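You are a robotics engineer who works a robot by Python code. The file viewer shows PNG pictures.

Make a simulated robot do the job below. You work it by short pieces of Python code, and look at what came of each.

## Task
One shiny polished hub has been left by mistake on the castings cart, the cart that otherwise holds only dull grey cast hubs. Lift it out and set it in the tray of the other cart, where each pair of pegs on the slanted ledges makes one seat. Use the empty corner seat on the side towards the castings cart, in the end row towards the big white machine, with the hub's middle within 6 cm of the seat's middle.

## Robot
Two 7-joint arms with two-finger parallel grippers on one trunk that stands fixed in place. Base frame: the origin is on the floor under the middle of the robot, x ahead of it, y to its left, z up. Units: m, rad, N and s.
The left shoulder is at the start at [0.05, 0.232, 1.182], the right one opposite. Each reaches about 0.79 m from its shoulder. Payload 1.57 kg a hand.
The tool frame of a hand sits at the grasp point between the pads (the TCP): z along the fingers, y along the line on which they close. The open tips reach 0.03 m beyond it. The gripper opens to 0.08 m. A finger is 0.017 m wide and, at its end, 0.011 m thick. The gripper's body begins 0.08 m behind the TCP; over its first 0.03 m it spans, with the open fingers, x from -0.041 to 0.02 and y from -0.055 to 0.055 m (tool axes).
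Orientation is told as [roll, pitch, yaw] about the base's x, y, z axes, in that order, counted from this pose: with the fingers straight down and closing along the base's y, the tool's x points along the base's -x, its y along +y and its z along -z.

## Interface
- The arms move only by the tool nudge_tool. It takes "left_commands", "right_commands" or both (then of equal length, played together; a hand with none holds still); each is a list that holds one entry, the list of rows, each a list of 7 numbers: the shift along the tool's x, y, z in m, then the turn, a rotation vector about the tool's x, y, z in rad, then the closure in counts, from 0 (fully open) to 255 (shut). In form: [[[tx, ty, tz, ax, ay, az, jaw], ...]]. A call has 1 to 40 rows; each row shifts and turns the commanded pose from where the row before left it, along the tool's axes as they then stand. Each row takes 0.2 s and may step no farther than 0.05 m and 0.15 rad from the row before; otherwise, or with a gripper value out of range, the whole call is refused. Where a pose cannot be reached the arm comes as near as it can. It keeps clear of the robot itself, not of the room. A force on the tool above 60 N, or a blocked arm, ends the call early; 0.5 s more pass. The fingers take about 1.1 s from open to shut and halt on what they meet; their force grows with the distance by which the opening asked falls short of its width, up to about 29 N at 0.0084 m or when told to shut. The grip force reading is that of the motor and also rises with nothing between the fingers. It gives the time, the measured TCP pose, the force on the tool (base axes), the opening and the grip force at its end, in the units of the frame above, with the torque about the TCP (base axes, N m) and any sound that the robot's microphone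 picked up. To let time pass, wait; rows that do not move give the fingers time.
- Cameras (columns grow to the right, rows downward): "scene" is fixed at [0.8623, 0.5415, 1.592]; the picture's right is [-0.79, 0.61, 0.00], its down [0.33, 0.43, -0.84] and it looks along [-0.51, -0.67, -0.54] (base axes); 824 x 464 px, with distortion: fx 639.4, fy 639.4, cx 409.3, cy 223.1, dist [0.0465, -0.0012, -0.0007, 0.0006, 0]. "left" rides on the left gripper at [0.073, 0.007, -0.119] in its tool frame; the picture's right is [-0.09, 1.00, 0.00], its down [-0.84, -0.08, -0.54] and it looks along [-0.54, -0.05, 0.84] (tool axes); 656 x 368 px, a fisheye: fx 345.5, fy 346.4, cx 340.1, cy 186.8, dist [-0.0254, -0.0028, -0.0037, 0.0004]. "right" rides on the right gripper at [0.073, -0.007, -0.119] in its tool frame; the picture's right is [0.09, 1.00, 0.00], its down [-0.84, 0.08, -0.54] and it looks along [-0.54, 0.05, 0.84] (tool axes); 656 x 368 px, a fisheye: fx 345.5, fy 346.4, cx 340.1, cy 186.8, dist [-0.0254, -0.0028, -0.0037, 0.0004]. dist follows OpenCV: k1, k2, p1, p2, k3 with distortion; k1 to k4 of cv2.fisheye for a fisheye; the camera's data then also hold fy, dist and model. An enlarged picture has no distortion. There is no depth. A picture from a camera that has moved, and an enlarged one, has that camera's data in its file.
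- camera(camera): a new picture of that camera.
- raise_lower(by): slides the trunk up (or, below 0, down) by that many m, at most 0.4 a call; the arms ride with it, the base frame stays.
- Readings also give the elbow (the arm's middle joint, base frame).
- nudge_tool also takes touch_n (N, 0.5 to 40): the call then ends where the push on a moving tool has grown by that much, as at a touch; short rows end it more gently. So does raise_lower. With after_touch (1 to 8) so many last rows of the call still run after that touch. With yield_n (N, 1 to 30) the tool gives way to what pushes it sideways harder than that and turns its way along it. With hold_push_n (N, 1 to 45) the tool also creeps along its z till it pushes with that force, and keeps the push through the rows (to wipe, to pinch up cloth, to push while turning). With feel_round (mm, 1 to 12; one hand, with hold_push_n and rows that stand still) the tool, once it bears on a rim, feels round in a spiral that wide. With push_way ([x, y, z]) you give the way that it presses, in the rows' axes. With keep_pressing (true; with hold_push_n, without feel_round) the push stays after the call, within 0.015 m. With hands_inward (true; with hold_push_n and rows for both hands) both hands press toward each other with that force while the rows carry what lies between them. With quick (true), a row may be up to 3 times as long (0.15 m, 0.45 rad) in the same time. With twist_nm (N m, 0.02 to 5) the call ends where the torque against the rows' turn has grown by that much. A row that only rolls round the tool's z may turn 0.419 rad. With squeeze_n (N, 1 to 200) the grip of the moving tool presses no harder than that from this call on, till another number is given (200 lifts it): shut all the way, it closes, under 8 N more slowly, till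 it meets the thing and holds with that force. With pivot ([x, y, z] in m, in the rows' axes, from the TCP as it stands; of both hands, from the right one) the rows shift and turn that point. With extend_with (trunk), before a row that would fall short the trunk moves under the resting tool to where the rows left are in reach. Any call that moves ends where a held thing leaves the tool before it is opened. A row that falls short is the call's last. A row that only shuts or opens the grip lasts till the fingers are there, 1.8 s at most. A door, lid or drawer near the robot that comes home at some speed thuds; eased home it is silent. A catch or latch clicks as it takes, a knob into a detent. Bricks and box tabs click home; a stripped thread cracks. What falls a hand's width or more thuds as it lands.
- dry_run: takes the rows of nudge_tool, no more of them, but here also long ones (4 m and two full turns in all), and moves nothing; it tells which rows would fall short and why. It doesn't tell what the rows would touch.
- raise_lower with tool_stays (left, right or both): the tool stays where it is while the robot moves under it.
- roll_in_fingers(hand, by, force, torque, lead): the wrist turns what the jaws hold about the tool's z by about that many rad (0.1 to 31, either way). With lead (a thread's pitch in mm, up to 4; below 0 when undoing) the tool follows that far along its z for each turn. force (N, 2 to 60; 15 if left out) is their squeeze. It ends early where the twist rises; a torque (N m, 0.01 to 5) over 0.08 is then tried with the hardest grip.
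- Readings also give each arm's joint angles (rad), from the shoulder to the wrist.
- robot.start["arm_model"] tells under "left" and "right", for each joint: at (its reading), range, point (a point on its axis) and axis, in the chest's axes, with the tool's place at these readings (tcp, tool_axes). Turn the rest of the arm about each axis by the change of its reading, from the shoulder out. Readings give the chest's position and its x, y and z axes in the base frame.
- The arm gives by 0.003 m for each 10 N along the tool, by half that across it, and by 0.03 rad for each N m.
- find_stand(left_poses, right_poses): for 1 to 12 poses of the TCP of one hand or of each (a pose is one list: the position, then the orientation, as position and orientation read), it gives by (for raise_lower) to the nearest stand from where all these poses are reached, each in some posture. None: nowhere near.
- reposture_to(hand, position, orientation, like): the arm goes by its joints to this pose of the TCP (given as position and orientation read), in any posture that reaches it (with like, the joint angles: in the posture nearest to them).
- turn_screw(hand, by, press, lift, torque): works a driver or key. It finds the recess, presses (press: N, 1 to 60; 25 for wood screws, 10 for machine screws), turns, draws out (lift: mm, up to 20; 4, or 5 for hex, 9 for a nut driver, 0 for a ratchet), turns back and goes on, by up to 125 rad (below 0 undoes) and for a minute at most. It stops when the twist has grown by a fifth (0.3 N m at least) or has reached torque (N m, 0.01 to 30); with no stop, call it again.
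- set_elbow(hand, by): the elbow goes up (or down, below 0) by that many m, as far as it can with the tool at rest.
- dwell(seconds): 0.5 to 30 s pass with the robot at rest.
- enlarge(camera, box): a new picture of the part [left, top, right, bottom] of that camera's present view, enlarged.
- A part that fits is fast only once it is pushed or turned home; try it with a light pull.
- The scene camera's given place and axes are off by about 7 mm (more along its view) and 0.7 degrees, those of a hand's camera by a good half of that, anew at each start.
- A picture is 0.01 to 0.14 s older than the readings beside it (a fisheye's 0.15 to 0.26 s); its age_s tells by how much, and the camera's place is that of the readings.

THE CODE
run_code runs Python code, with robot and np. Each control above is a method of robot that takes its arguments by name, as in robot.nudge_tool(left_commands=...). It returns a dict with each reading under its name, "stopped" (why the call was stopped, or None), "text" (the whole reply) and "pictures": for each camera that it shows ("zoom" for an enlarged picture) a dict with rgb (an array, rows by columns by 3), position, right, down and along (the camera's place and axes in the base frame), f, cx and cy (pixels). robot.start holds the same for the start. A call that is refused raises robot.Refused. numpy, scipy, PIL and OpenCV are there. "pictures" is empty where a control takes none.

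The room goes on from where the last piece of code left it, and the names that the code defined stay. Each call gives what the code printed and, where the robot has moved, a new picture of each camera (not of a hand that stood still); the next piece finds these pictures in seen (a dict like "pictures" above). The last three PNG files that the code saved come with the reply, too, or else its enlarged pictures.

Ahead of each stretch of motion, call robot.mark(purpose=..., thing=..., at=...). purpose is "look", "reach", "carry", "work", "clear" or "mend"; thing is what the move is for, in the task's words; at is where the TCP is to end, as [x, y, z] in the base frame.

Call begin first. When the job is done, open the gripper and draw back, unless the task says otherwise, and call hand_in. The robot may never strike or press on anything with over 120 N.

Request:
begin()

```text
The code runs in /workdir/runs/start0.
clock: 0.0
left_position: [0.3916, 0.3285, 1.1496]
left_orientation: [0.001, 0.0, 0.0]
left_force: [-0.4, -0.5, -0.4]
left_moment: [0.02, 0.01, 0.0]
left_opening: 0.0801
left_grip_force: 0.1
left_joint angles: [-0.325, 2.297, 0.49, 1.773, -0.892, 1.494, -2.665]
left_elbow: [0.13, 0.4468, 1.3706]
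right_position: [0.3894, -0.4299, 1.1406]
right_orientation: [-0.001, -0.001, 0.001]
right_force: [0.3, -0.6, 0.5]
right_moment: [-0.01, -0.02, -0.02]
right_opening: 0.0801
right_grip_force: 0.0
right_joint angles: [-0.274, 2.1, 0.403, 1.623, -1.059, 1.621, -2.897]
right_elbow: [0.1111, -0.4839, 1.329]
trunk travel left (down, up): [-0.35, 0.093]
chest position: [0.0, -0.0003, 1.1812]
chest axes: [[1.0, 0.0, 0.0], [0.0, 1.0, 0.0], [0.0, 0.0, 1.0]]
at 0 s; pictures: scene, right, left
```

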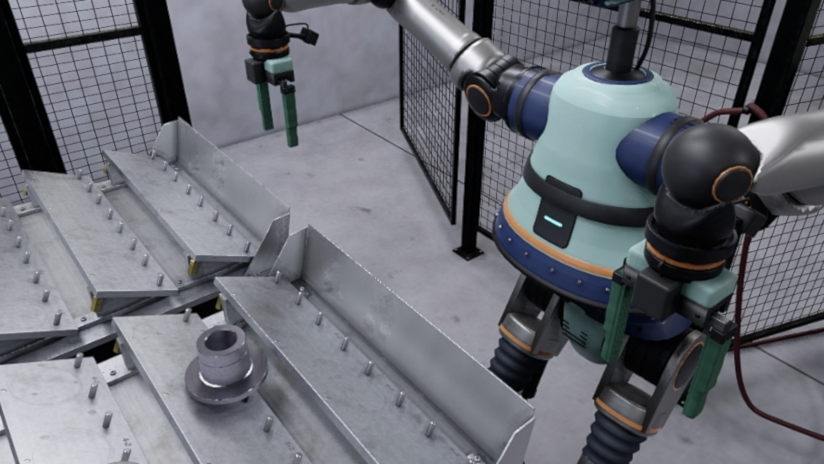

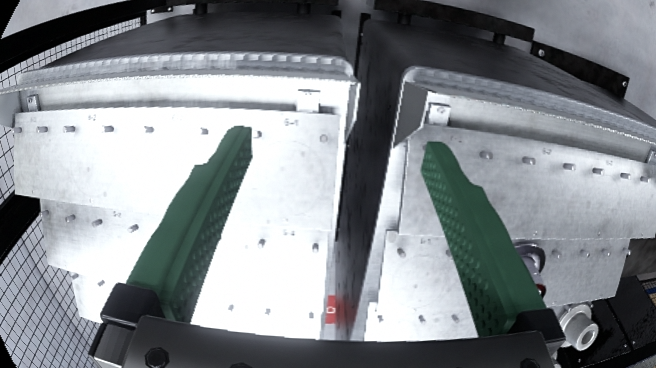

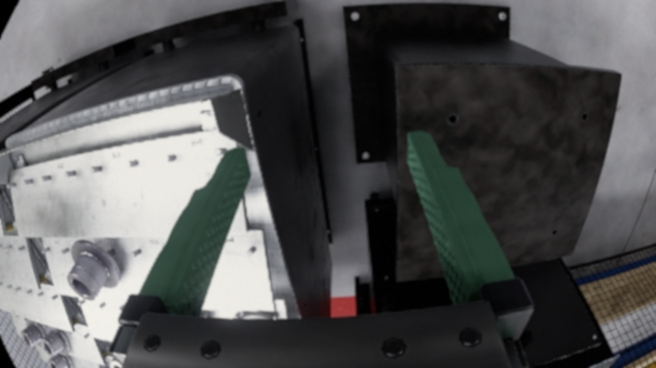

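```python
from PIL import Image
import cv2
print(robot.start.keys())
for k,v in robot.start['pictures'].items():
    print(k, {a:(b if a!='rgb' else b.shape) for a,b in v.items()})
    Image.fromarray(v['rgb']).resize((v['rgb'].shape[1]*2,v['rgb'].shape[0]*2),Image.LANCZOS).save(f'{k}_0.png')
print(robot.start['arm_model'])
```

```text
dict_keys(['stopped', 'text', 'clock', 'left_position', 'left_orientation', 'left_force', 'left_moment', 'left_opening', 'left_grip_force', 'left_joint angles', 'left_elbow', 'right_position', 'right_orientation', 'right_force', 'right_moment', 'right_opening', 'right_grip_force', 'right_joint angles', 'right_elbow', 'trunk travel left (down, up)', 'chest position', 'chest axes', 'pictures', 'arm_model'])
scene {'position': array([0.8623, 0.5415, 1.592 ]), 'right': array([-0.7943,  0.6076,  0.    ]), 'down': array([ 0.3253,  0.4253, -0.8446]), 'along': array([-0.5132, -0.6708, -0.5354]), 'f': 639.4, 'cx': 409.3, 'cy': 223.1, 'fy': 639.4, 'dist': array([ 0.0465, -0.0012, -0.0007,  0.0006,  0.    ]), 'model': 'radial', 'age_s': 0.113, 'rgb': (464, 824, 3)}
right {'position': array([ 0.3174, -0.4376,  1.2609]), 'right': array([-9.190e-02,  9.958e-01,  7.000e-04]), 'down': array([0.8371, 0.0769, 0.5416]), 'along': array([ 0.5393,  0.0504, -0.8407]), 'f': 345.5, 'cx': 340.1, 'cy': 186.8, 'fy': 346.4, 'dist': array([-0.0254, -0.0028, -0.0037,  0.0004]), 'model': 'fisheye', 'age_s': 0.203, 'rgb': (368, 656, 3)}
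left {'position': array([0.3184, 0.3363, 1.2664]), 'right': array([ 0.091 ,  0.9959, -0.0021]), 'down': array([ 0.8377, -0.0754,  0.5409]), 'along': array([ 0.5385, -0.051 , -0.8411]), 'f': 345.5, 'cx': 340.1, 'cy': 186.8, 'fy': 346.4, 'dist': array([-0.0254, -0.0028, -0.0037,  0.0004]), 'model': 'fisheye', 'age_s': 0.204, 'rgb': (368, 656, 3)}
{'left': {'at': [-0.32498, 2.29668, 0.49026, 1.77413, -0.89117, 1.4947, -2.66512], 'range': [[-1.15192, 2.96706], [-0.40143, 2.56563], [-2.56563, 2.56563], [0.03491, 2.51327], [-2.86234, 2.86234], [-2.00713, 2.00713], [-3.00197, 3.00197]], 'point': [[0.05, 0.1677, 0.0], [0.05, 0.2321, 0.0], [0.0687, 0.2982, 0.0556], [0.1314, 0.4461, 0.1863], [0.2202, 0.4178, 0.1919], [0.3919, 0.3292, 0.1771], [0.3919, 0.3292, 0.1221]], 'axis': [[0.0, -1.0, 0.0], [0.9476, 0.0, -0.3194], [-0.212, -0.7479, -0.6291], [0.2355, 0.5857, -0.7756], [-0.8862, 0.4571, 0.0761], [0.4584, 0.8887, -0.0001], [0.0001, 0.0001, 1.0]], 'slides': [False, False, False, False, False, False, False], 'tcp': [0.3919, 0.3292, -0.0329], 'tool_axes': [[-1.0, -0.0003, 0.0001], [-0.0003, 1.0, -0.0001], [-0.0001, -0.0001, -1.0]]}, 'right': {'at': [-0.27437, 2.09946, 0.40247, 1.62263, -1.05872, 1.62176, -2.89725], 'range': [[-1.15192, 2.96706], [-0.40143, 2.56563], [-2.56563, 2.56563], [0.03491, 2.51327], [-2.86234, 2.86234], [-2.00713, 2.00713], [-3.00197, 3.00197]], 'point': [[0.05, -0.1677, 0.0], [0.05, -0.2321, 0.0], [0.0621, -0.3084, 0.0429], [0.1098, -0.4824, 0.1445], [0.2019, -0.4774, 0.1589], [0.3897, -0.4305, 0.1688], [0.3897, -0.4304, 0.1138]], 'axis': [[0.0, -1.0, 0.0], [-0.9626, 0.0, 0.2709], [0.1366, -0.8635, 0.4855], [-0.1619, 0.464, 0.8709], [0.9689, 0.2421, 0.0511], [-0.2424, 0.9702, 0.0006], [0.0, 0.0006, -1.0]], 'slides': [False, False, False, False, False, False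, False], 'tcp': [0.3897, -0.4304, -0.0412], 'tool_axes': [[-1.0, -0.0005, 0.0], [-0.0005, 1.0, 0.0006], [0.0, 0.0006, -1.0]]}}
at 0 s; pictures: scene_0.png, right_0.png, left_0.png
```

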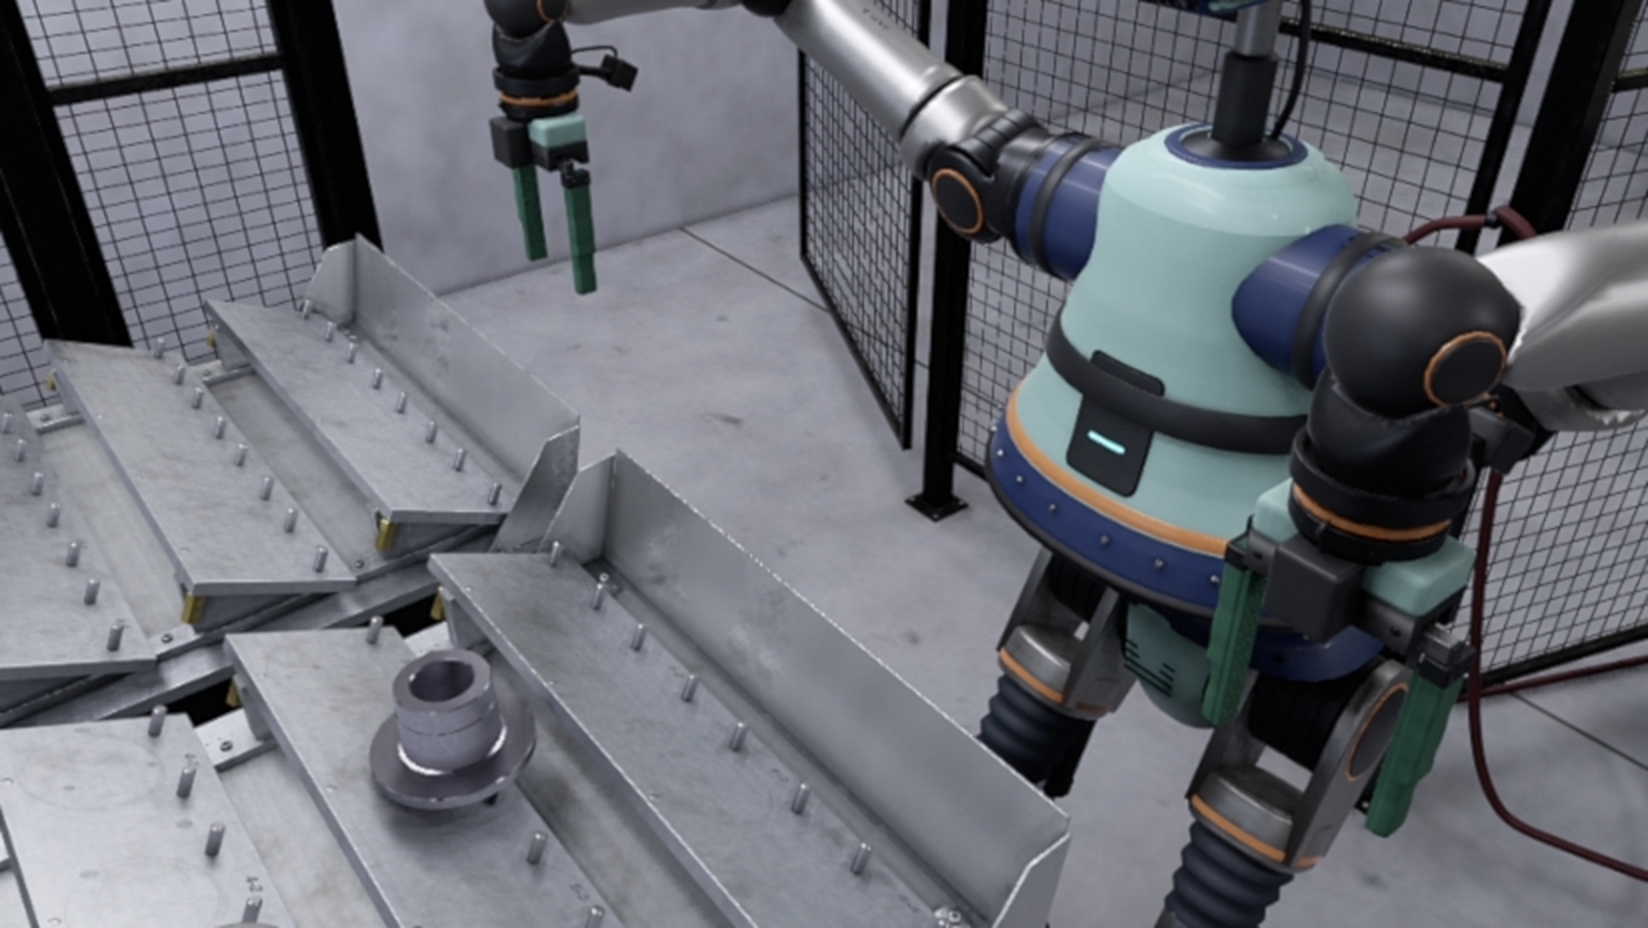

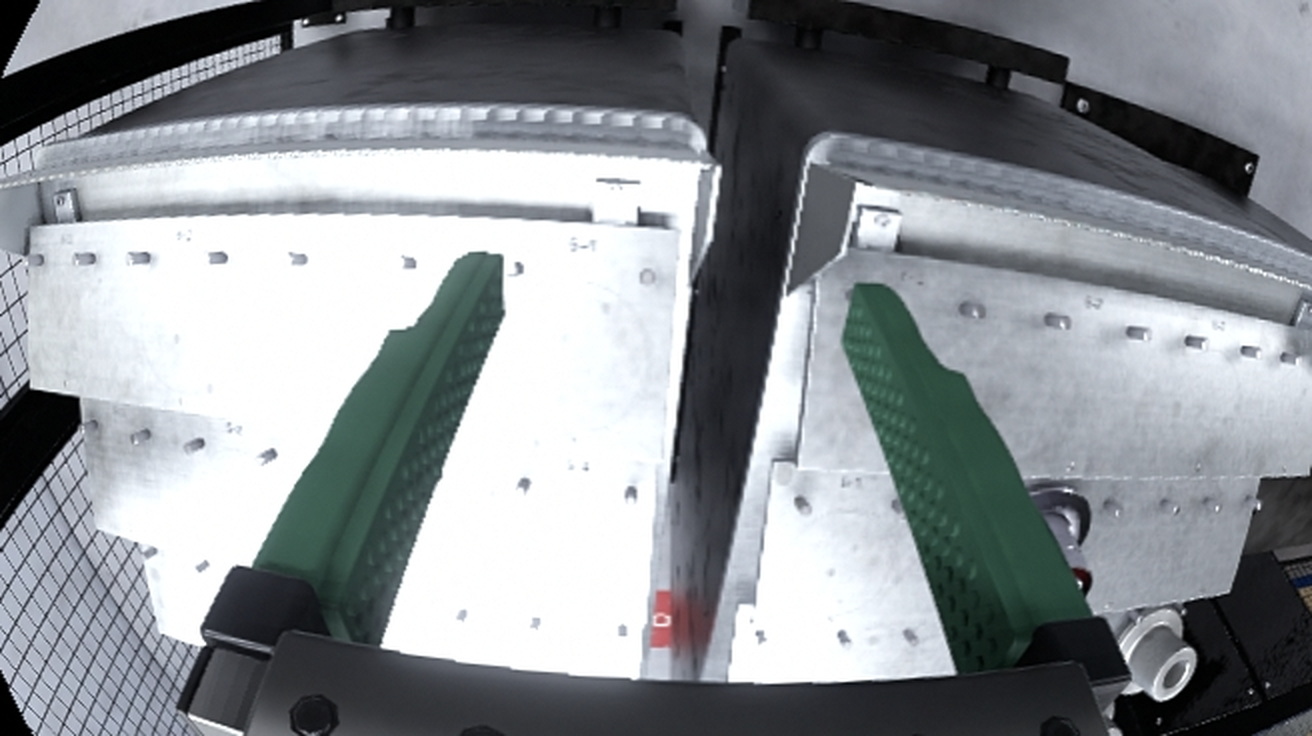

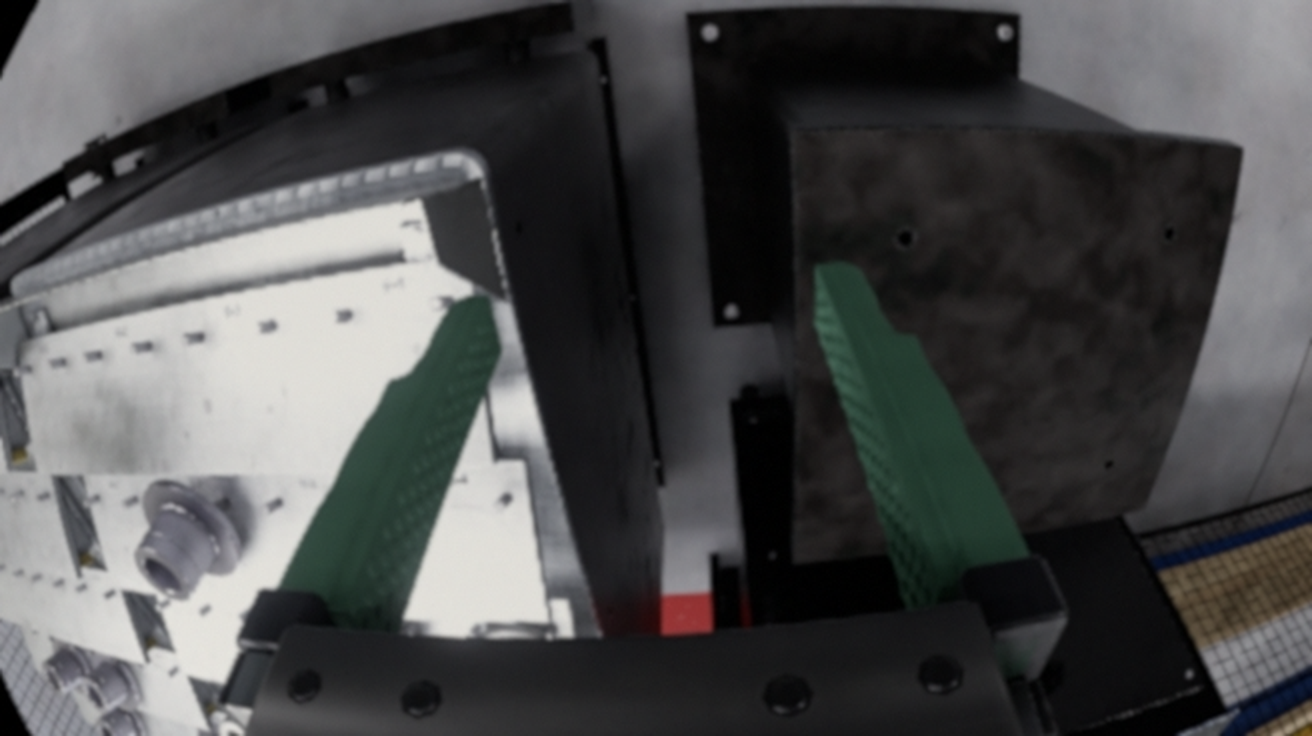

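```python
def sv(p,name):
    Image.fromarray(p['rgb']).save(name)
Z={}
for nm,cam,box in [('a','scene',[150,290,320,430]),('b','left',[0,220,180,368]),('c','right',[476,220,656,368])]:
    r=robot.enlarge(camera=cam,box=box)
    p=r['pictures']['zoom']; Z[nm]=p
    print({a:(b if a!='rgb' else b.shape) for a,b in p.items()})
    sv(p,f'z_{nm}.png')
```

```text
{'position': array([0.8623, 0.5415, 1.592 ]), 'right': array([-0.7943,  0.6076,  0.    ]), 'down': array([ 0.3253,  0.4253, -0.8446]), 'along': array([-0.5132, -0.6708, -0.5354]), 'f': 2109.2, 'cx': 983.3, 'cy': -219.4, 'age_s': 0.113, 'rgb': (460, 824, 3)}
{'position': array([0.3184, 0.3363, 1.2664]), 'right': array([ 0.091 ,  0.9959, -0.0021]), 'down': array([ 0.8377, -0.0754,  0.5409]), 'along': array([ 0.5385, -0.051 , -0.8411]), 'f': 321.6, 'cx': 689.5, 'cy': -33.8, 'age_s': 0.204, 'rgb': (656, 656, 3)}
{'position': array([ 0.3174, -0.4376,  1.2609]), 'right': array([-9.190e-02,  9.958e-01,  7.000e-04]), 'down': array([0.8371, 0.0769, 0.5416]), 'along': array([ 0.5393,  0.0504, -0.8407]), 'f': 513.7, 'cx': -215.0, 'cy': 52.5, 'age_s': 0.203, 'rgb': (656, 656, 3)}
at 0 s; pictures: z_a.png, z_b.png, z_c.png
```

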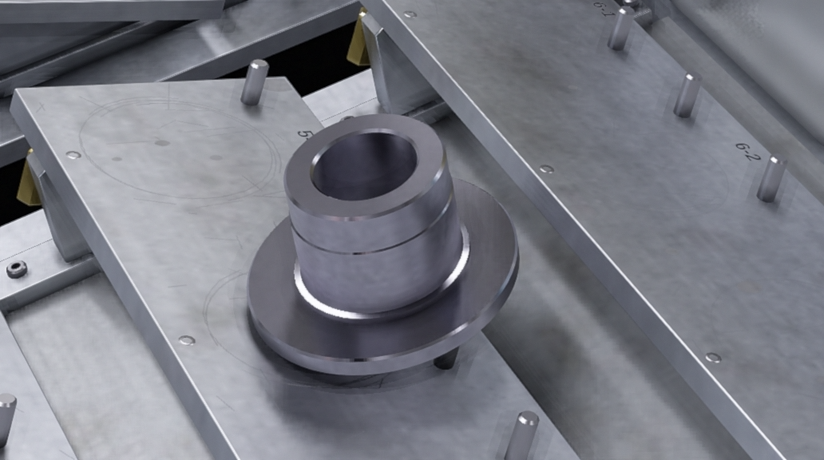

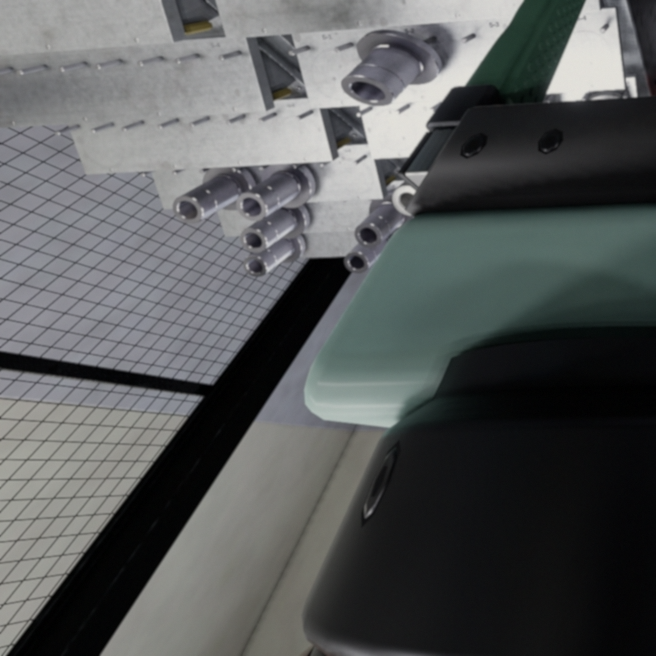

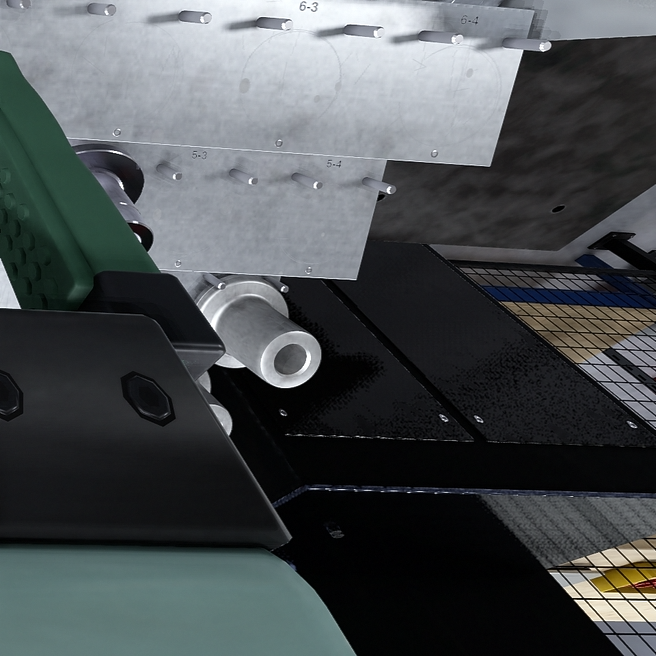

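```python
for nm,cam,box in [('d','scene',[150,190,330,310]),('e','right',[180,70,380,190]),('f','right',[0,60,200,200])]:
    r=robot.enlarge(camera=cam,box=box)
    p=r['pictures']['zoom']; Z[nm]=p
    print({a:(b if a!='rgb' else b.shape) for a,b in p.items()})
    sv(p,f'z_{nm}.png')
```

```text
{'position': array([0.8623, 0.5415, 1.592 ]), 'right': array([-0.7943,  0.6076,  0.    ]), 'down': array([ 0.3253,  0.4253, -0.8446]), 'along': array([-0.5132, -0.6708, -0.5354]), 'f': 2453.8, 'cx': 1058.1, 'cy': 126.6, 'age_s': 0.113, 'rgb': (460, 824, 3)}
{'position': array([ 0.3174, -0.4376,  1.2609]), 'right': array([-9.190e-02,  9.958e-01,  7.000e-04]), 'down': array([0.8371, 0.0769, 0.5416]), 'along': array([ 0.5393,  0.0504, -0.8407]), 'f': 1011.3, 'cx': 533.4, 'cy': 516.9, 'age_s': 0.203, 'rgb': (656, 656, 3)}
{'position': array([ 0.3174, -0.4376,  1.2609]), 'right': array([-9.190e-02,  9.958e-01,  7.000e-04]), 'down': array([0.8371, 0.0769, 0.5416]), 'along': array([ 0.5393,  0.0504, -0.8407]), 'f': 474.6, 'cx': 860.6, 'cy': 473.0, 'age_s': 0.203, 'rgb': (656, 656, 3)}
at 0 s; pictures: z_d.png, z_e.png, z_f.png
```

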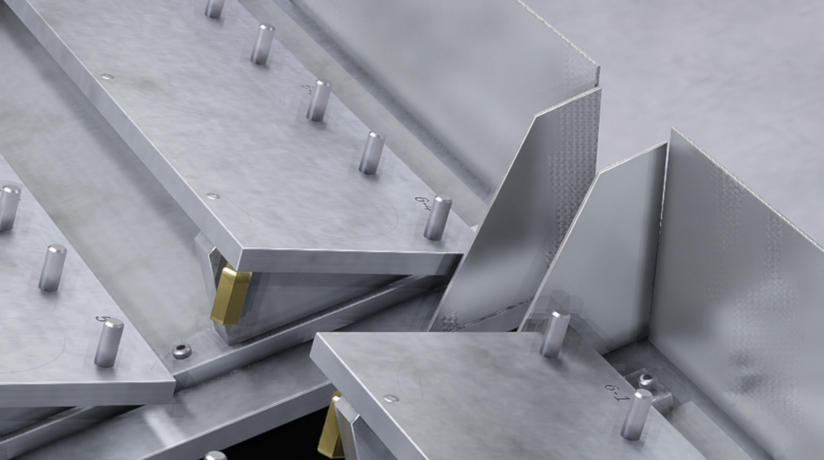

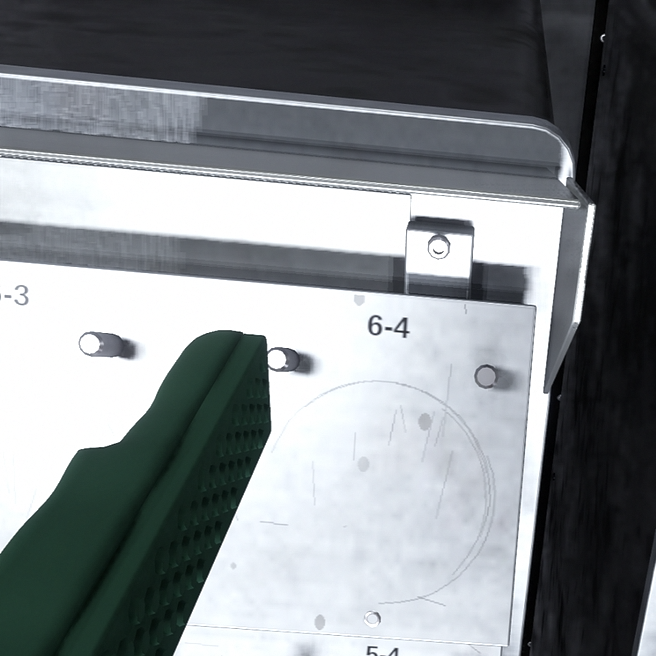

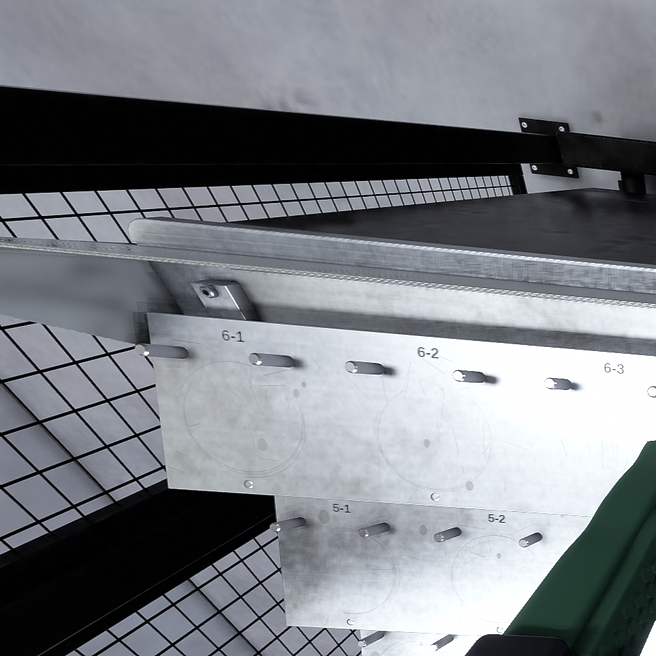

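```python
def ray(p,u,v):
    if p.get('model')=='fisheye':
        K=np.array([[p['f'],0,p['cx']],[0,p['fy'],p['cy']],[0,0,1]])
        x,y=cv2.fisheye.undistortPoints(np.array([[[u,v]]],float),K,np.array(p['dist'],float))[0,0]
    elif p.get('model')=='radial':
        K=np.array([[p['f'],0,p['cx']],[0,p['fy'],p['cy']],[0,0,1]])
        x,y=cv2.undistortPoints(np.array([[[u,v]]],float),K,np.array(p['dist'],float))[0,0]
    else:
        x,y=(u-p['cx'])/p['f'],(v-p['cy'])/p['f']
    d=np.array(p['along'])+x*np.array(p['right'])+y*np.array(p['down'])
    return np.array(p['position'],float),d/np.linalg.norm(d)
def proj(p,X):
    X=np.atleast_2d(X)-p['position']
    c=np.stack([X@p['right'],X@p['down'],X@p['along']],1)
    if p.get('model')=='fisheye':
        r=np.hypot(c[:,0],c[:,1]); th=np.arctan2(r,c[:,2]); k=p['dist']
        td=th*(1+k[0]*th**2+k[1]*th**4+k[2]*th**6+k[3]*th**8)
        return np.stack([p['cx']+p['f']*td*c[:,0]/r,p['cy']+p['fy']*td*c[:,1]/r],1)
    if p.get('model')=='radial':
        K=np.array([[p['f'],0,p['cx']],[0,p['fy'],p['cy']],[0,0,1]])
        return cv2.projectPoints(c,np.zeros(3),np.zeros(3),K,np.array(p['dist'],float))[0][:,0]
    return np.stack([p['cx']+p['f']*c[:,0]/c[:,2],p['cy']+p['f']*c[:,1]/c[:,2]],1)
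def tri(*obs):
    A=np.zeros((3,3));b=np.zeros(3);R=[]
    for p,u,v in obs:
        o,d=ray(p,u,v);M=np.eye(3)-np.outer(d,d);A+=M;b+=M@o;R.append((o,M))
    X=np.linalg.solve(A,b)
    return X,[round(float(np.linalg.norm(M@(X-o))),4) for o,M in R]
np.set_printoptions(precision=4,suppress=True,linewidth=150)
print('pegA top',tri((Z['d'],442,200),(Z['e'],485,376)))
print('pegB top',tri((Z['d'],376,136),(Z['e'],278,358)))
print('pegB base',tri((Z['d'],368,168),(Z['e'],290,360)))
print('pegC top',tri((Z['d'],322,84),(Z['e'],90,343)))
print('pegC base',tri((Z['d'],316,116),(Z['e'],113,346)))
print('upper corner',tri((Z['d'],243,249),(Z['e'],509,645)))
print('lower corner',tri((Z['d'],477,228),(Z['e'],535,306)))
print('rivet',tri((Z['d'],213,196),(Z['e'],372,618)))
print('wall top corner',tri((Z['d'],598,67),(Z['e'],582,205)))
print('side plate top',tri((Z['d'],536,114),(Z['e'],578,325)))
print('hub top', tri((Z['a'],365,165),(Z['b'],366,89)))
for nm,cam,box in [('g','left',[50,225,140,315]),('h','right',[480,215,580,315]),('i','scene',[180,315,275,410])]:
    r=robot.enlarge(camera=cam,box=box)
    p=r['pictures']['zoom']; Z[nm]=p
    print({a:(b if a!='rgb' else b.shape) for a,b in p.items()})
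    sv(p,f'z_{nm}.png')
```

```text
pegA top (array([ 0.4876, -0.4436,  0.9067]), [0.0054, 0.0054])
pegB top (array([ 0.4881, -0.5229,  0.9039]), [0.0049, 0.0049])
pegB base (array([ 0.4958, -0.5218,  0.8879]), [0.0047, 0.0047])
pegC top (array([ 0.4887, -0.5944,  0.9012]), [0.0039, 0.0039])
pegC base (array([ 0.4962, -0.5919,  0.8852]), [0.0035, 0.0035])
upper corner (array([ 0.5952, -0.424 ,  0.9341]), [0.0034, 0.0034])
lower corner (array([ 0.4705, -0.4297,  0.8892]), [0.012, 0.012])
rivet (array([ 0.5885, -0.4817,  0.9302]), [0.0028, 0.0028])
wall top corner (array([ 0.4048, -0.4194,  0.966 ]), [0.0072, 0.0072])
side plate top (array([ 0.4443, -0.4146,  0.9556]), [0.0056, 0.0056])
hub top (array([ 0.6643, -0.1487,  0.9793]), [0.0031, 0.0031])
{'position': array([0.3184, 0.3363, 1.2664]), 'right': array([ 0.091 ,  0.9959, -0.0021]), 'down': array([ 0.8377, -0.0754,  0.5409]), 'along': array([ 0.5385, -0.051 , -0.8411]), 'f': 1100.7, 'cx': 1388.0, 'cy': -47.6, 'age_s': 0.204, 'rgb': (656, 656, 3)}
{'position': array([ 0.3174, -0.4376,  1.2609]), 'right': array([-0.0919,  0.9958,  0.0007]), 'down': array([0.8371, 0.0769, 0.5416]), 'along': array([ 0.5393,  0.0504, -0.8407]), 'f': 1367.1, 'cx': -590.2, 'cy': -63.4, 'age_s': 0.203, 'rgb': (656, 656, 3)}
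{'position': array([0.8623, 0.5415, 1.592 ]), 'right': array([-0.7943,  0.6076,  0.    ]), 'down': array([ 0.3253,  0.4253, -0.8446]), 'along': array([-0.5132, -0.6708, -0.5354]), 'f': 3110.4, 'cx': 1291.2, 'cy': -444.9, 'age_s': 0.113, 'rgb': (460, 824, 3)}
at 0 s; pictures: z_g.png, z_h.png, z_i.png
```

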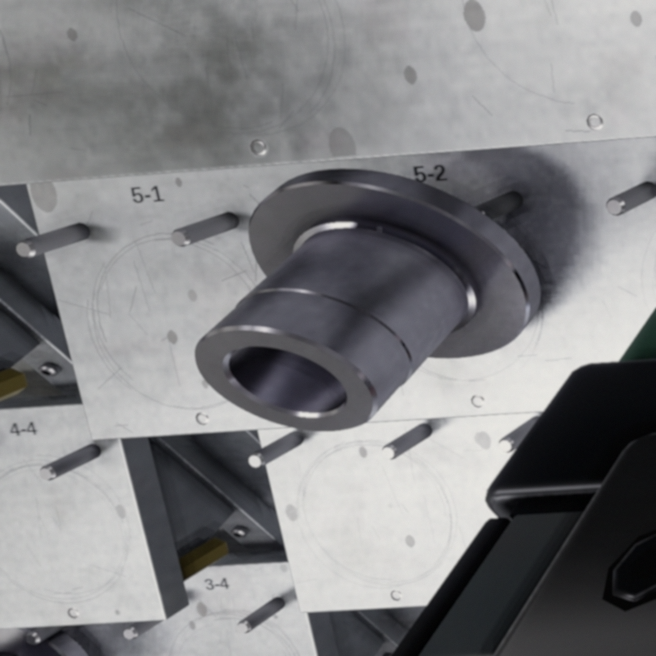

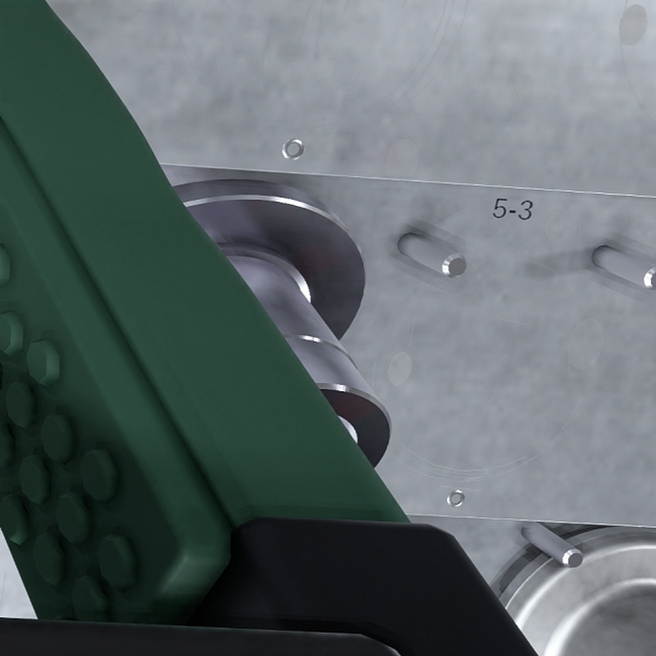

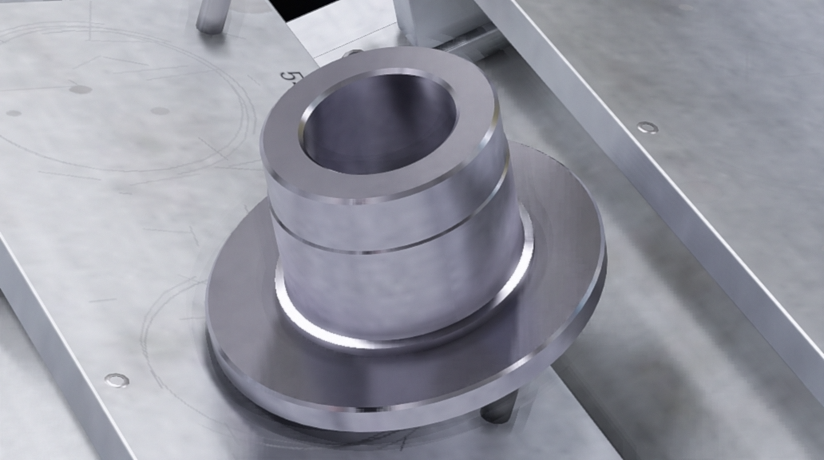

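```python
for nm,cam,box in [('j','scene',[220,30,330,160]),('k','scene',[570,250,760,430]),('l','scene',[260,260,500,464])]:
    r=robot.enlarge(camera=cam,box=box)
    p=r['pictures']['zoom']; Z[nm]=p
    print({a:(b if a!='rgb' else b.shape) for a,b in p.items()})
    sv(p,f'z_{nm}.png')
```

```text
{'position': array([0.8623, 0.5415, 1.592 ]), 'right': array([-0.7943,  0.6076,  0.    ]), 'down': array([ 0.3253,  0.4253, -0.8446]), 'along': array([-0.5132, -0.6708, -0.5354]), 'f': 2275.1, 'cx': 887.6, 'cy': 683.2, 'age_s': 0.113, 'rgb': (460, 824, 3)}
{'position': array([0.8623, 0.5415, 1.592 ]), 'right': array([-0.7943,  0.6076,  0.    ]), 'down': array([ 0.3253,  0.4253, -0.8446]), 'along': array([-0.5132, -0.6708, -0.5354]), 'f': 1645.1, 'cx': -237.9, 'cy': -68.6, 'age_s': 0.113, 'rgb': (460, 824, 3)}
{'position': array([0.8623, 0.5415, 1.592 ]), 'right': array([-0.7943,  0.6076,  0.    ]), 'down': array([ 0.3253,  0.4253, -0.8446]), 'along': array([-0.5132, -0.6708, -0.5354]), 'f': 1450.7, 'cx': 478.2, 'cy': -83.6, 'age_s': 0.113, 'rgb': (460, 824, 3)}
at 0 s; pictures: z_j.png, z_k.png, z_l.png
```

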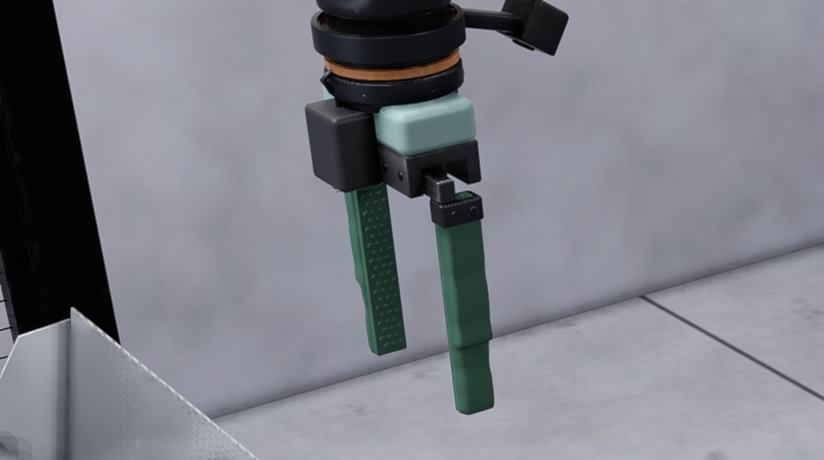

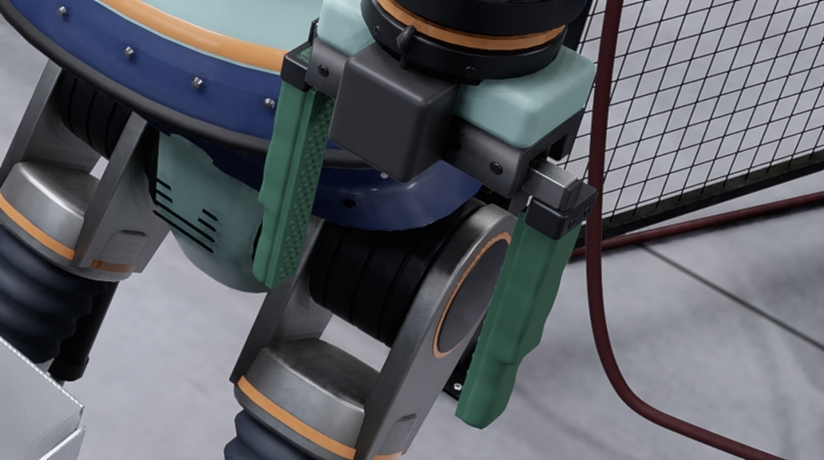

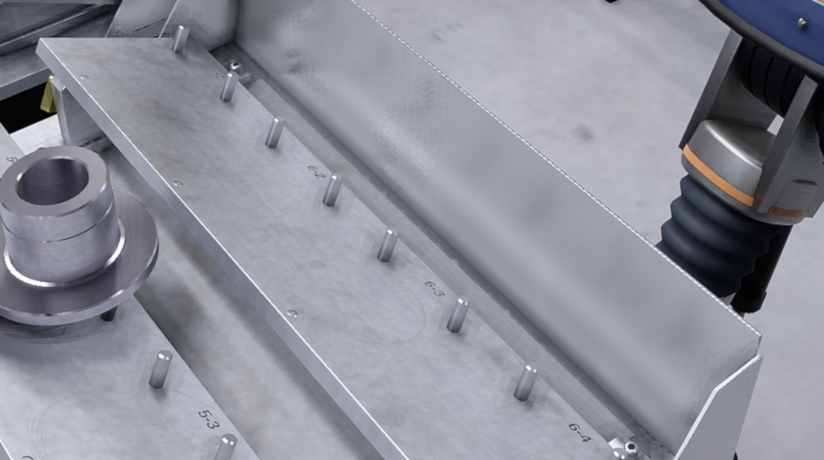

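```python
for nm,cam,box in [('m','left',[0,120,200,270]),('n','right',[440,120,656,280]),('o','right',[360,200,480,340])]:
    r=robot.enlarge(camera=cam,box=box)
    p=r['pictures']['zoom']; Z[nm]=p
    print({a:(b if a!='rgb' else b.shape) for a,b in p.items()})
    sv(p,f'z_{nm}.png')
```

```text
{'position': array([0.3184, 0.3363, 1.2664]), 'right': array([ 0.091 ,  0.9959, -0.0021]), 'down': array([ 0.8377, -0.0754,  0.5409]), 'along': array([ 0.5385, -0.051 , -0.8411]), 'f': 518.3, 'cx': 879.5, 'cy': 305.3, 'age_s': 0.204, 'rgb': (656, 656, 3)}
{'position': array([ 0.3174, -0.4376,  1.2609]), 'right': array([-0.0919,  0.9958,  0.0007]), 'down': array([0.8371, 0.0769, 0.5416]), 'along': array([ 0.5393,  0.0504, -0.8407]), 'f': 575.4, 'cx': -171.9, 'cy': 291.2, 'age_s': 0.203, 'rgb': (656, 656, 3)}
{'position': array([ 0.3174, -0.4376,  1.2609]), 'right': array([-0.0919,  0.9958,  0.0007]), 'down': array([0.8371, 0.0769, 0.5416]), 'along': array([ 0.5393,  0.0504, -0.8407]), 'f': 1387.9, 'cx': -36.4, 'cy': -52.8, 'age_s': 0.203, 'rgb': (656, 656, 3)}
at 0 s; pictures: z_m.png, z_n.png, z_o.png
```

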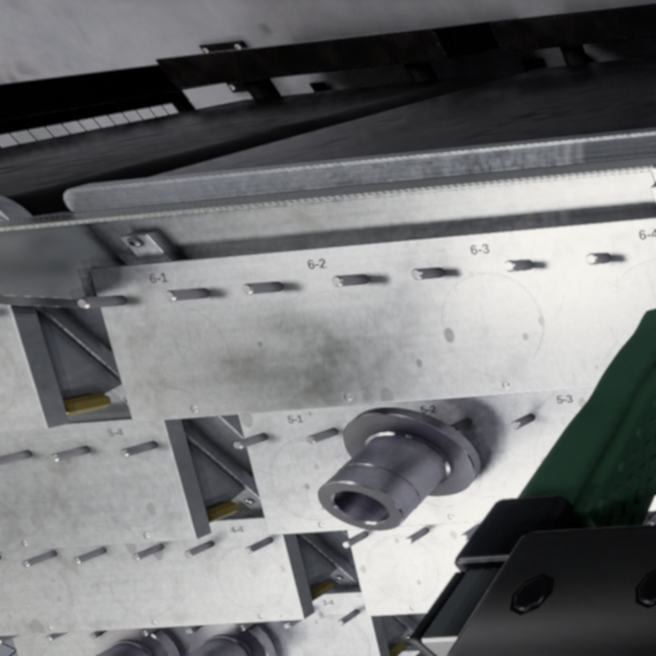

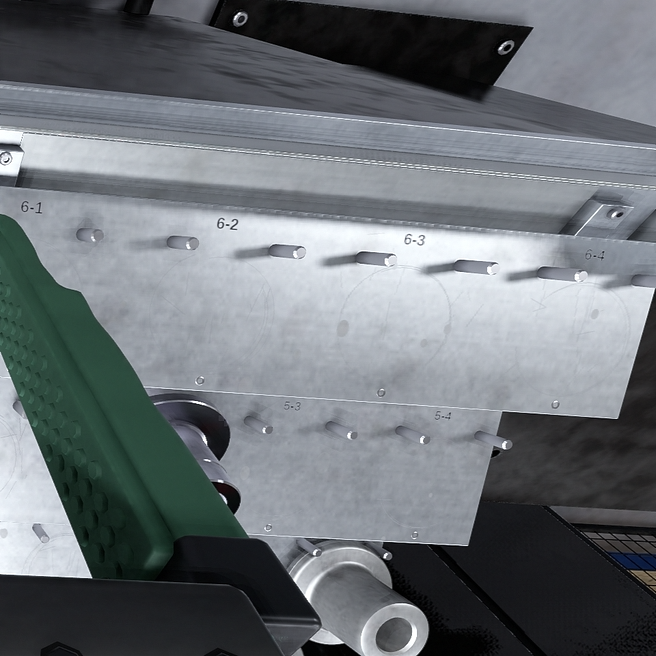

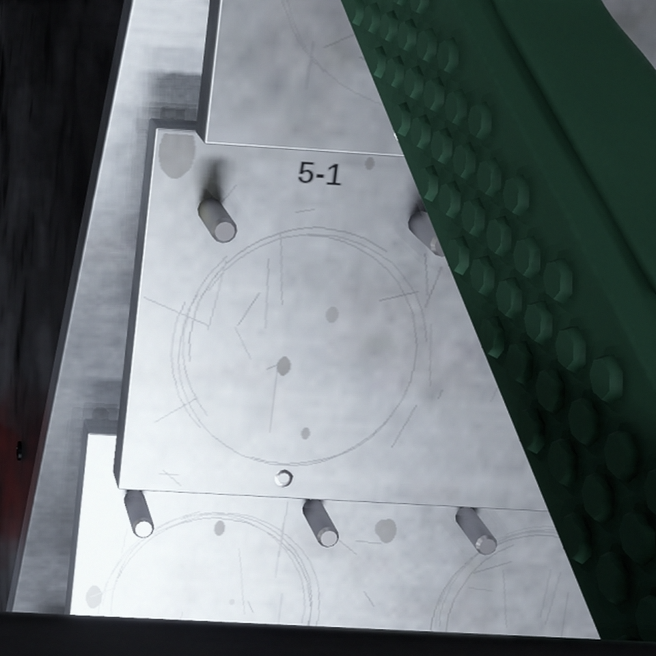

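```python
from scipy.optimize import least_squares
from scipy.spatial.transform import Rotation as Rot
camof={'a':'s','b':'l','c':'r','d':'s','e':'r','f':'r','g':'l','h':'r','i':'s','j':'s','k':'s','l':'s','m':'l','n':'r','o':'r'}
OBS={
'P1':[('l',184,28),('m',83,303),('d',560,314)],
'P2':[('l',233,75),('m',173,295),('n',96,236),('d',644,394)],
'P3':[('l',279,119),('m',249,289),('n',192,243)],
'P4':[('l',337,176),('m',338,281),('n',299,252)],
'P5':[('l',393,231),('m',417,273),('n',390,260)],
'P6':[('l',463,300),('m',511,265),('n',493,268)],
'P7':[('l',531,369),('m',592,258),('n',581,276)],
'R61':[('m',195,408),('d',391,398)],
'R62':[('n',200,380),('g',260,147),('h',293,149),('i',648,128),('a',546,169)],
'R63':[('l',292,313),('n',381,392),('g',596,121),('a',713,357)],
'Q1':[('a',260,63),('g',23,248),('o',225,231)],
'R51':[('a',73,155),('g',202,418),('o',284,478)],
'R52':[('a',186,341),('i',117,380),('g',477,401)],
'Q5':[('a',528,417),('g',614,206),('h',454,265)],
'TA':[('d',442,200),('e',485,376)],
'TB':[('d',376,136),('e',278,358)],
'TC':[('d',322,84),('e',90,343)],
'TBb':[('d',368,167),('e',290,360)],
'TCb':[('d',316,115),('e',113,346)],
'Tcorner':[('d',243,249),('e',509,645)],
'Triv':[('d',213,196),('e',372,618)],
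'C5':[('a',16,89),('g',90,438),('o',120,488)],
'C5low':[('a',285,77),('o',156,128)],
'Q1b':[('a',250,99),('g',80,233),('o',210,208)],
'Q5b':[('g',648,192),('h',411,245),('l',157,383)],
}
S=robot.start
KN=[('j',392,351,np.array(S['right_position'])+[0,-0.04,-0.03]),('k',282,284,np.array(S['left_position'])+[0,-0.04,-0.03])]
def adj(p,c):
    q=dict(p); R=Rot.from_rotvec(c[3:]).as_matrix()
    q['position']=np.array(p['position'])+c[:3]
    for k in('right','down','along'): q[k]=R@np.array(p[k])
    return q
names=list(OBS)
X0=np.array([tri(*[(Z[z],u,v) for z,u,v in OBS[n]])[0] for n in names])
def res(x):
    C={'s':x[0:6],'l':x[6:12],'r':x[12:18]}; X=x[18:].reshape(-1,3); r=[]
    for n,P in zip(names,X):
        for z,u,v in OBS[n]: r+=list((proj(adj(Z[z],C[camof[z]]),P)[0]-[u,v])/1.5)
    for z,u,v,P in KN: r+=list((proj(adj(Z[z],C['s']),P)[0]-[u,v])/4)
    r+=list(C['s'][:3]/0.006)+list(C['s'][3:]/0.009)
    for k in 'lr': r+=list(C[k][:3]/0.003)+list(C[k][3:]/0.006)
    return np.array(r)
sol=least_squares(res,np.r_[np.zeros(18),X0.ravel()],loss='soft_l1',x_scale=0.01)
CC={'s':sol.x[0:6],'l':sol.x[6:12],'r':sol.x[12:18]}
print(CC, np.sqrt(np.mean(sol.fun**2)))
PT=dict(zip(names,sol.x[18:].reshape(-1,3)))
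ZA={z:adj(Z[z],CC[camof[z]]) for z in Z}
for n in names: print(n,PT[n],[tuple(np.round(proj(ZA[z],PT[n])[0]-[u,v],1)) for z,u,v in OBS[n]])
for z,u,v,P in KN: print(proj(Z[z],P),proj(ZA[z],P),u,v)
```

```text
{'s': array([-0.0097, -0.0002,  0.001 , -0.003 , -0.0026, -0.0094]), 'l': array([-0.0037,  0.0029,  0.002 ,  0.0006,  0.0057, -0.0008]), 'r': array([ 0.0003,  0.001 , -0.0035,  0.0011,  0.0013, -0.0003])} 0.4240305014143075
P1 [ 0.4765 -0.3182  0.9168] [(np.float64(-0.2), np.float64(-1.2)), (np.float64(1.4), np.float64(-0.4)), (np.float64(0.1), np.float64(-0.6))]
P2 [ 0.4761 -0.2424  0.9164] [(np.float64(0.0), np.float64(-0.0)), (np.float64(-1.0), np.float64(-0.4)), (np.float64(0.5), np.float64(-0.1)), (np.float64(-0.6), np.float64(0.9))]
P3 [ 0.476  -0.1768  0.9167] [(np.float64(0.2), np.float64(0.8)), (np.float64(-0.6), np.float64(-0.7)), (np.float64(-0.1), np.float64(0.9))]
P4 [ 0.4758 -0.1019  0.9167] [(np.float64(0.2), np.float64(0.3)), (np.float64(-0.3), np.float64(-0.4)), (np.float64(-0.1), np.float64(0.5))]
P5 [ 0.4756 -0.0365  0.9163] [(np.float64(-0.2), np.float64(-0.2)), (np.float64(0.2), np.float64(0.4)), (np.float64(0.1), np.float64(-0.5))]
P6 [0.4756 0.0388 0.916 ] [(np.float64(0.3), np.float64(0.3)), (np.float64(-0.4), np.float64(0.4)), (np.float64(-0.0), np.float64(-0.1))]
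P7 [0.4759 0.1044 0.9157] [(np.float64(0.1), np.float64(-1.2)), (np.float64(1.6), np.float64(0.7)), (np.float64(-0.3), np.float64(-0.6))]
R61 [ 0.5743 -0.2803  0.939 ] [(np.float64(-0.8), np.float64(0.3)), (np.float64(0.1), np.float64(0.6))]
R62 [ 0.574  -0.1392  0.939 ] [(np.float64(-0.1), np.float64(0.4)), (np.float64(-0.4), np.float64(0.2)), (np.float64(0.2), np.float64(-0.4)), (np.float64(-0.7), np.float64(0.3)), (np.float64(0.7), np.float64(0.3))]
R63 [0.5734 0.001  0.9384] [(np.float64(0.2), np.float64(0.1)), (np.float64(0.1), np.float64(0.1)), (np.float64(-0.4), np.float64(0.0)), (np.float64(-0.1), np.float64(0.4))]
Q1 [ 0.6399 -0.3183  0.9173] [(np.float64(0.3), np.float64(-0.4)), (np.float64(0.3), np.float64(0.5)), (np.float64(-0.1), np.float64(-0.2))]
R51 [ 0.7386 -0.2808  0.9386] [(np.float64(0.3), np.float64(0.4)), (np.float64(-0.1), np.float64(0.4)), (np.float64(-0.1), np.float64(-0.0))]
R52 [ 0.7382 -0.1403  0.9382] [(np.float64(0.7), np.float64(-0.7)), (np.float64(-0.5), np.float64(0.4)), (np.float64(0.0), np.float64(-0.0))]
Q5 [ 0.6397 -0.0373  0.9158] [(np.float64(-0.0), np.float64(-0.7)), (np.float64(0.6), np.float64(0.1)), (np.float64(-0.1), np.float64(-0.1))]
TA [ 0.4766 -0.4393  0.9155] [(np.float64(0.5), np.float64(0.1)), (np.float64(-0.2), np.float64(0.3))]
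TB [ 0.4766 -0.5152  0.915 ] [(np.float64(0.7), np.float64(0.3)), (np.float64(-0.3), np.float64(0.4))]
TC [ 0.4769 -0.5828  0.9143] [(np.float64(-0.2), np.float64(-0.1)), (np.float64(0.1), np.float64(-0.1))]
TBb [ 0.4841 -0.5141  0.8995] [(np.float64(0.5), np.float64(0.2)), (np.float64(-0.2), np.float64(0.3))]
TCb [ 0.4843 -0.5807  0.899 ] [(np.float64(-0.9), np.float64(-0.4)), (np.float64(0.4), np.float64(-0.6))]
Tcorner [ 0.5816 -0.4215  0.9418] [(np.float64(-0.2), np.float64(-0.1)), (np.float64(0.1), np.float64(-0.2))]
Triv [ 0.5745 -0.4769  0.9392] [(np.float64(-0.7), np.float64(-0.4)), (np.float64(0.4), np.float64(-0.5))]
C5 [ 0.7451 -0.3401  0.9418] [(np.float64(0.5), np.float64(-0.8)), (np.float64(0.9), np.float64(1.0)), (np.float64(-0.3), np.float64(-0.3))]
C5low [ 0.6242 -0.3404  0.8851] [(np.float64(-0.2), np.float64(-0.1)), (np.float64(0.1), np.float64(-0.1))]
Q1b [ 0.6488 -0.3187  0.8978] [(np.float64(0.1), np.float64(0.6)), (np.float64(-0.5), np.float64(-2.7)), (np.float64(-0.1), np.float64(1.5))]
Q5b [ 0.6485 -0.0367  0.8976] [(np.float64(0.2), np.float64(-1.0)), (np.float64(0.3), np.float64(0.2)), (np.float64(-1.2), np.float64(-0.5))]
[[426.5472 340.8539]] [[393.3954 352.9903]] 392 351
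[[307.3822 273.8684]] [[284.5871 282.9033]] 282 284
at 0 s; pictures: none, as the robot has not moved
```

```python
def big(p,box,s,name,curves=None,grid=True):
    im=p['rgb'][box[1]:box[3],box[0]:box[2]]
    im=cv2.resize(im,None,fx=s,fy=s,interpolation=cv2.INTER_CUBIC).copy()
    if grid:
        for x in range((box[0]//20+1)*20,box[2],20):
            X=int((x-box[0]+.5)*s); cv2.line(im,(X,0),(X,8),(255,255,0),1)
            if x%40==0: cv2.putText(im,str(x),(X-12,20),0,0.4,(255,255,0),1)
        for y in range((box[1]//20+1)*20,box[3],20):
            Y=int((y-box[1]+.5)*s); cv2.line(im,(0,Y),(8,Y),(255,255,0),1)
            if y%40==0: cv2.putText(im,str(y),(10,Y+4),0,0.4,(255,255,0),1)
    for c,col in (curves or []):
        uv=(proj(p,c)-box[:2]+.5)*s-.5
        for a in uv: cv2.circle(im,(int(round(a[0])),int(round(a[1]))),1,col,-1)
    Image.fromarray(im).save(name)
big(ZA['i'],[180,20,640,460],2,'bi.png')
big(ZA['g'],[170,140,570,460],3,'bg.png')
big(ZA['h'],[150,150,450,490],3,'bh.png')
```

```text
at 0 s; pictures: bi.png, bg.png, bh.png
```

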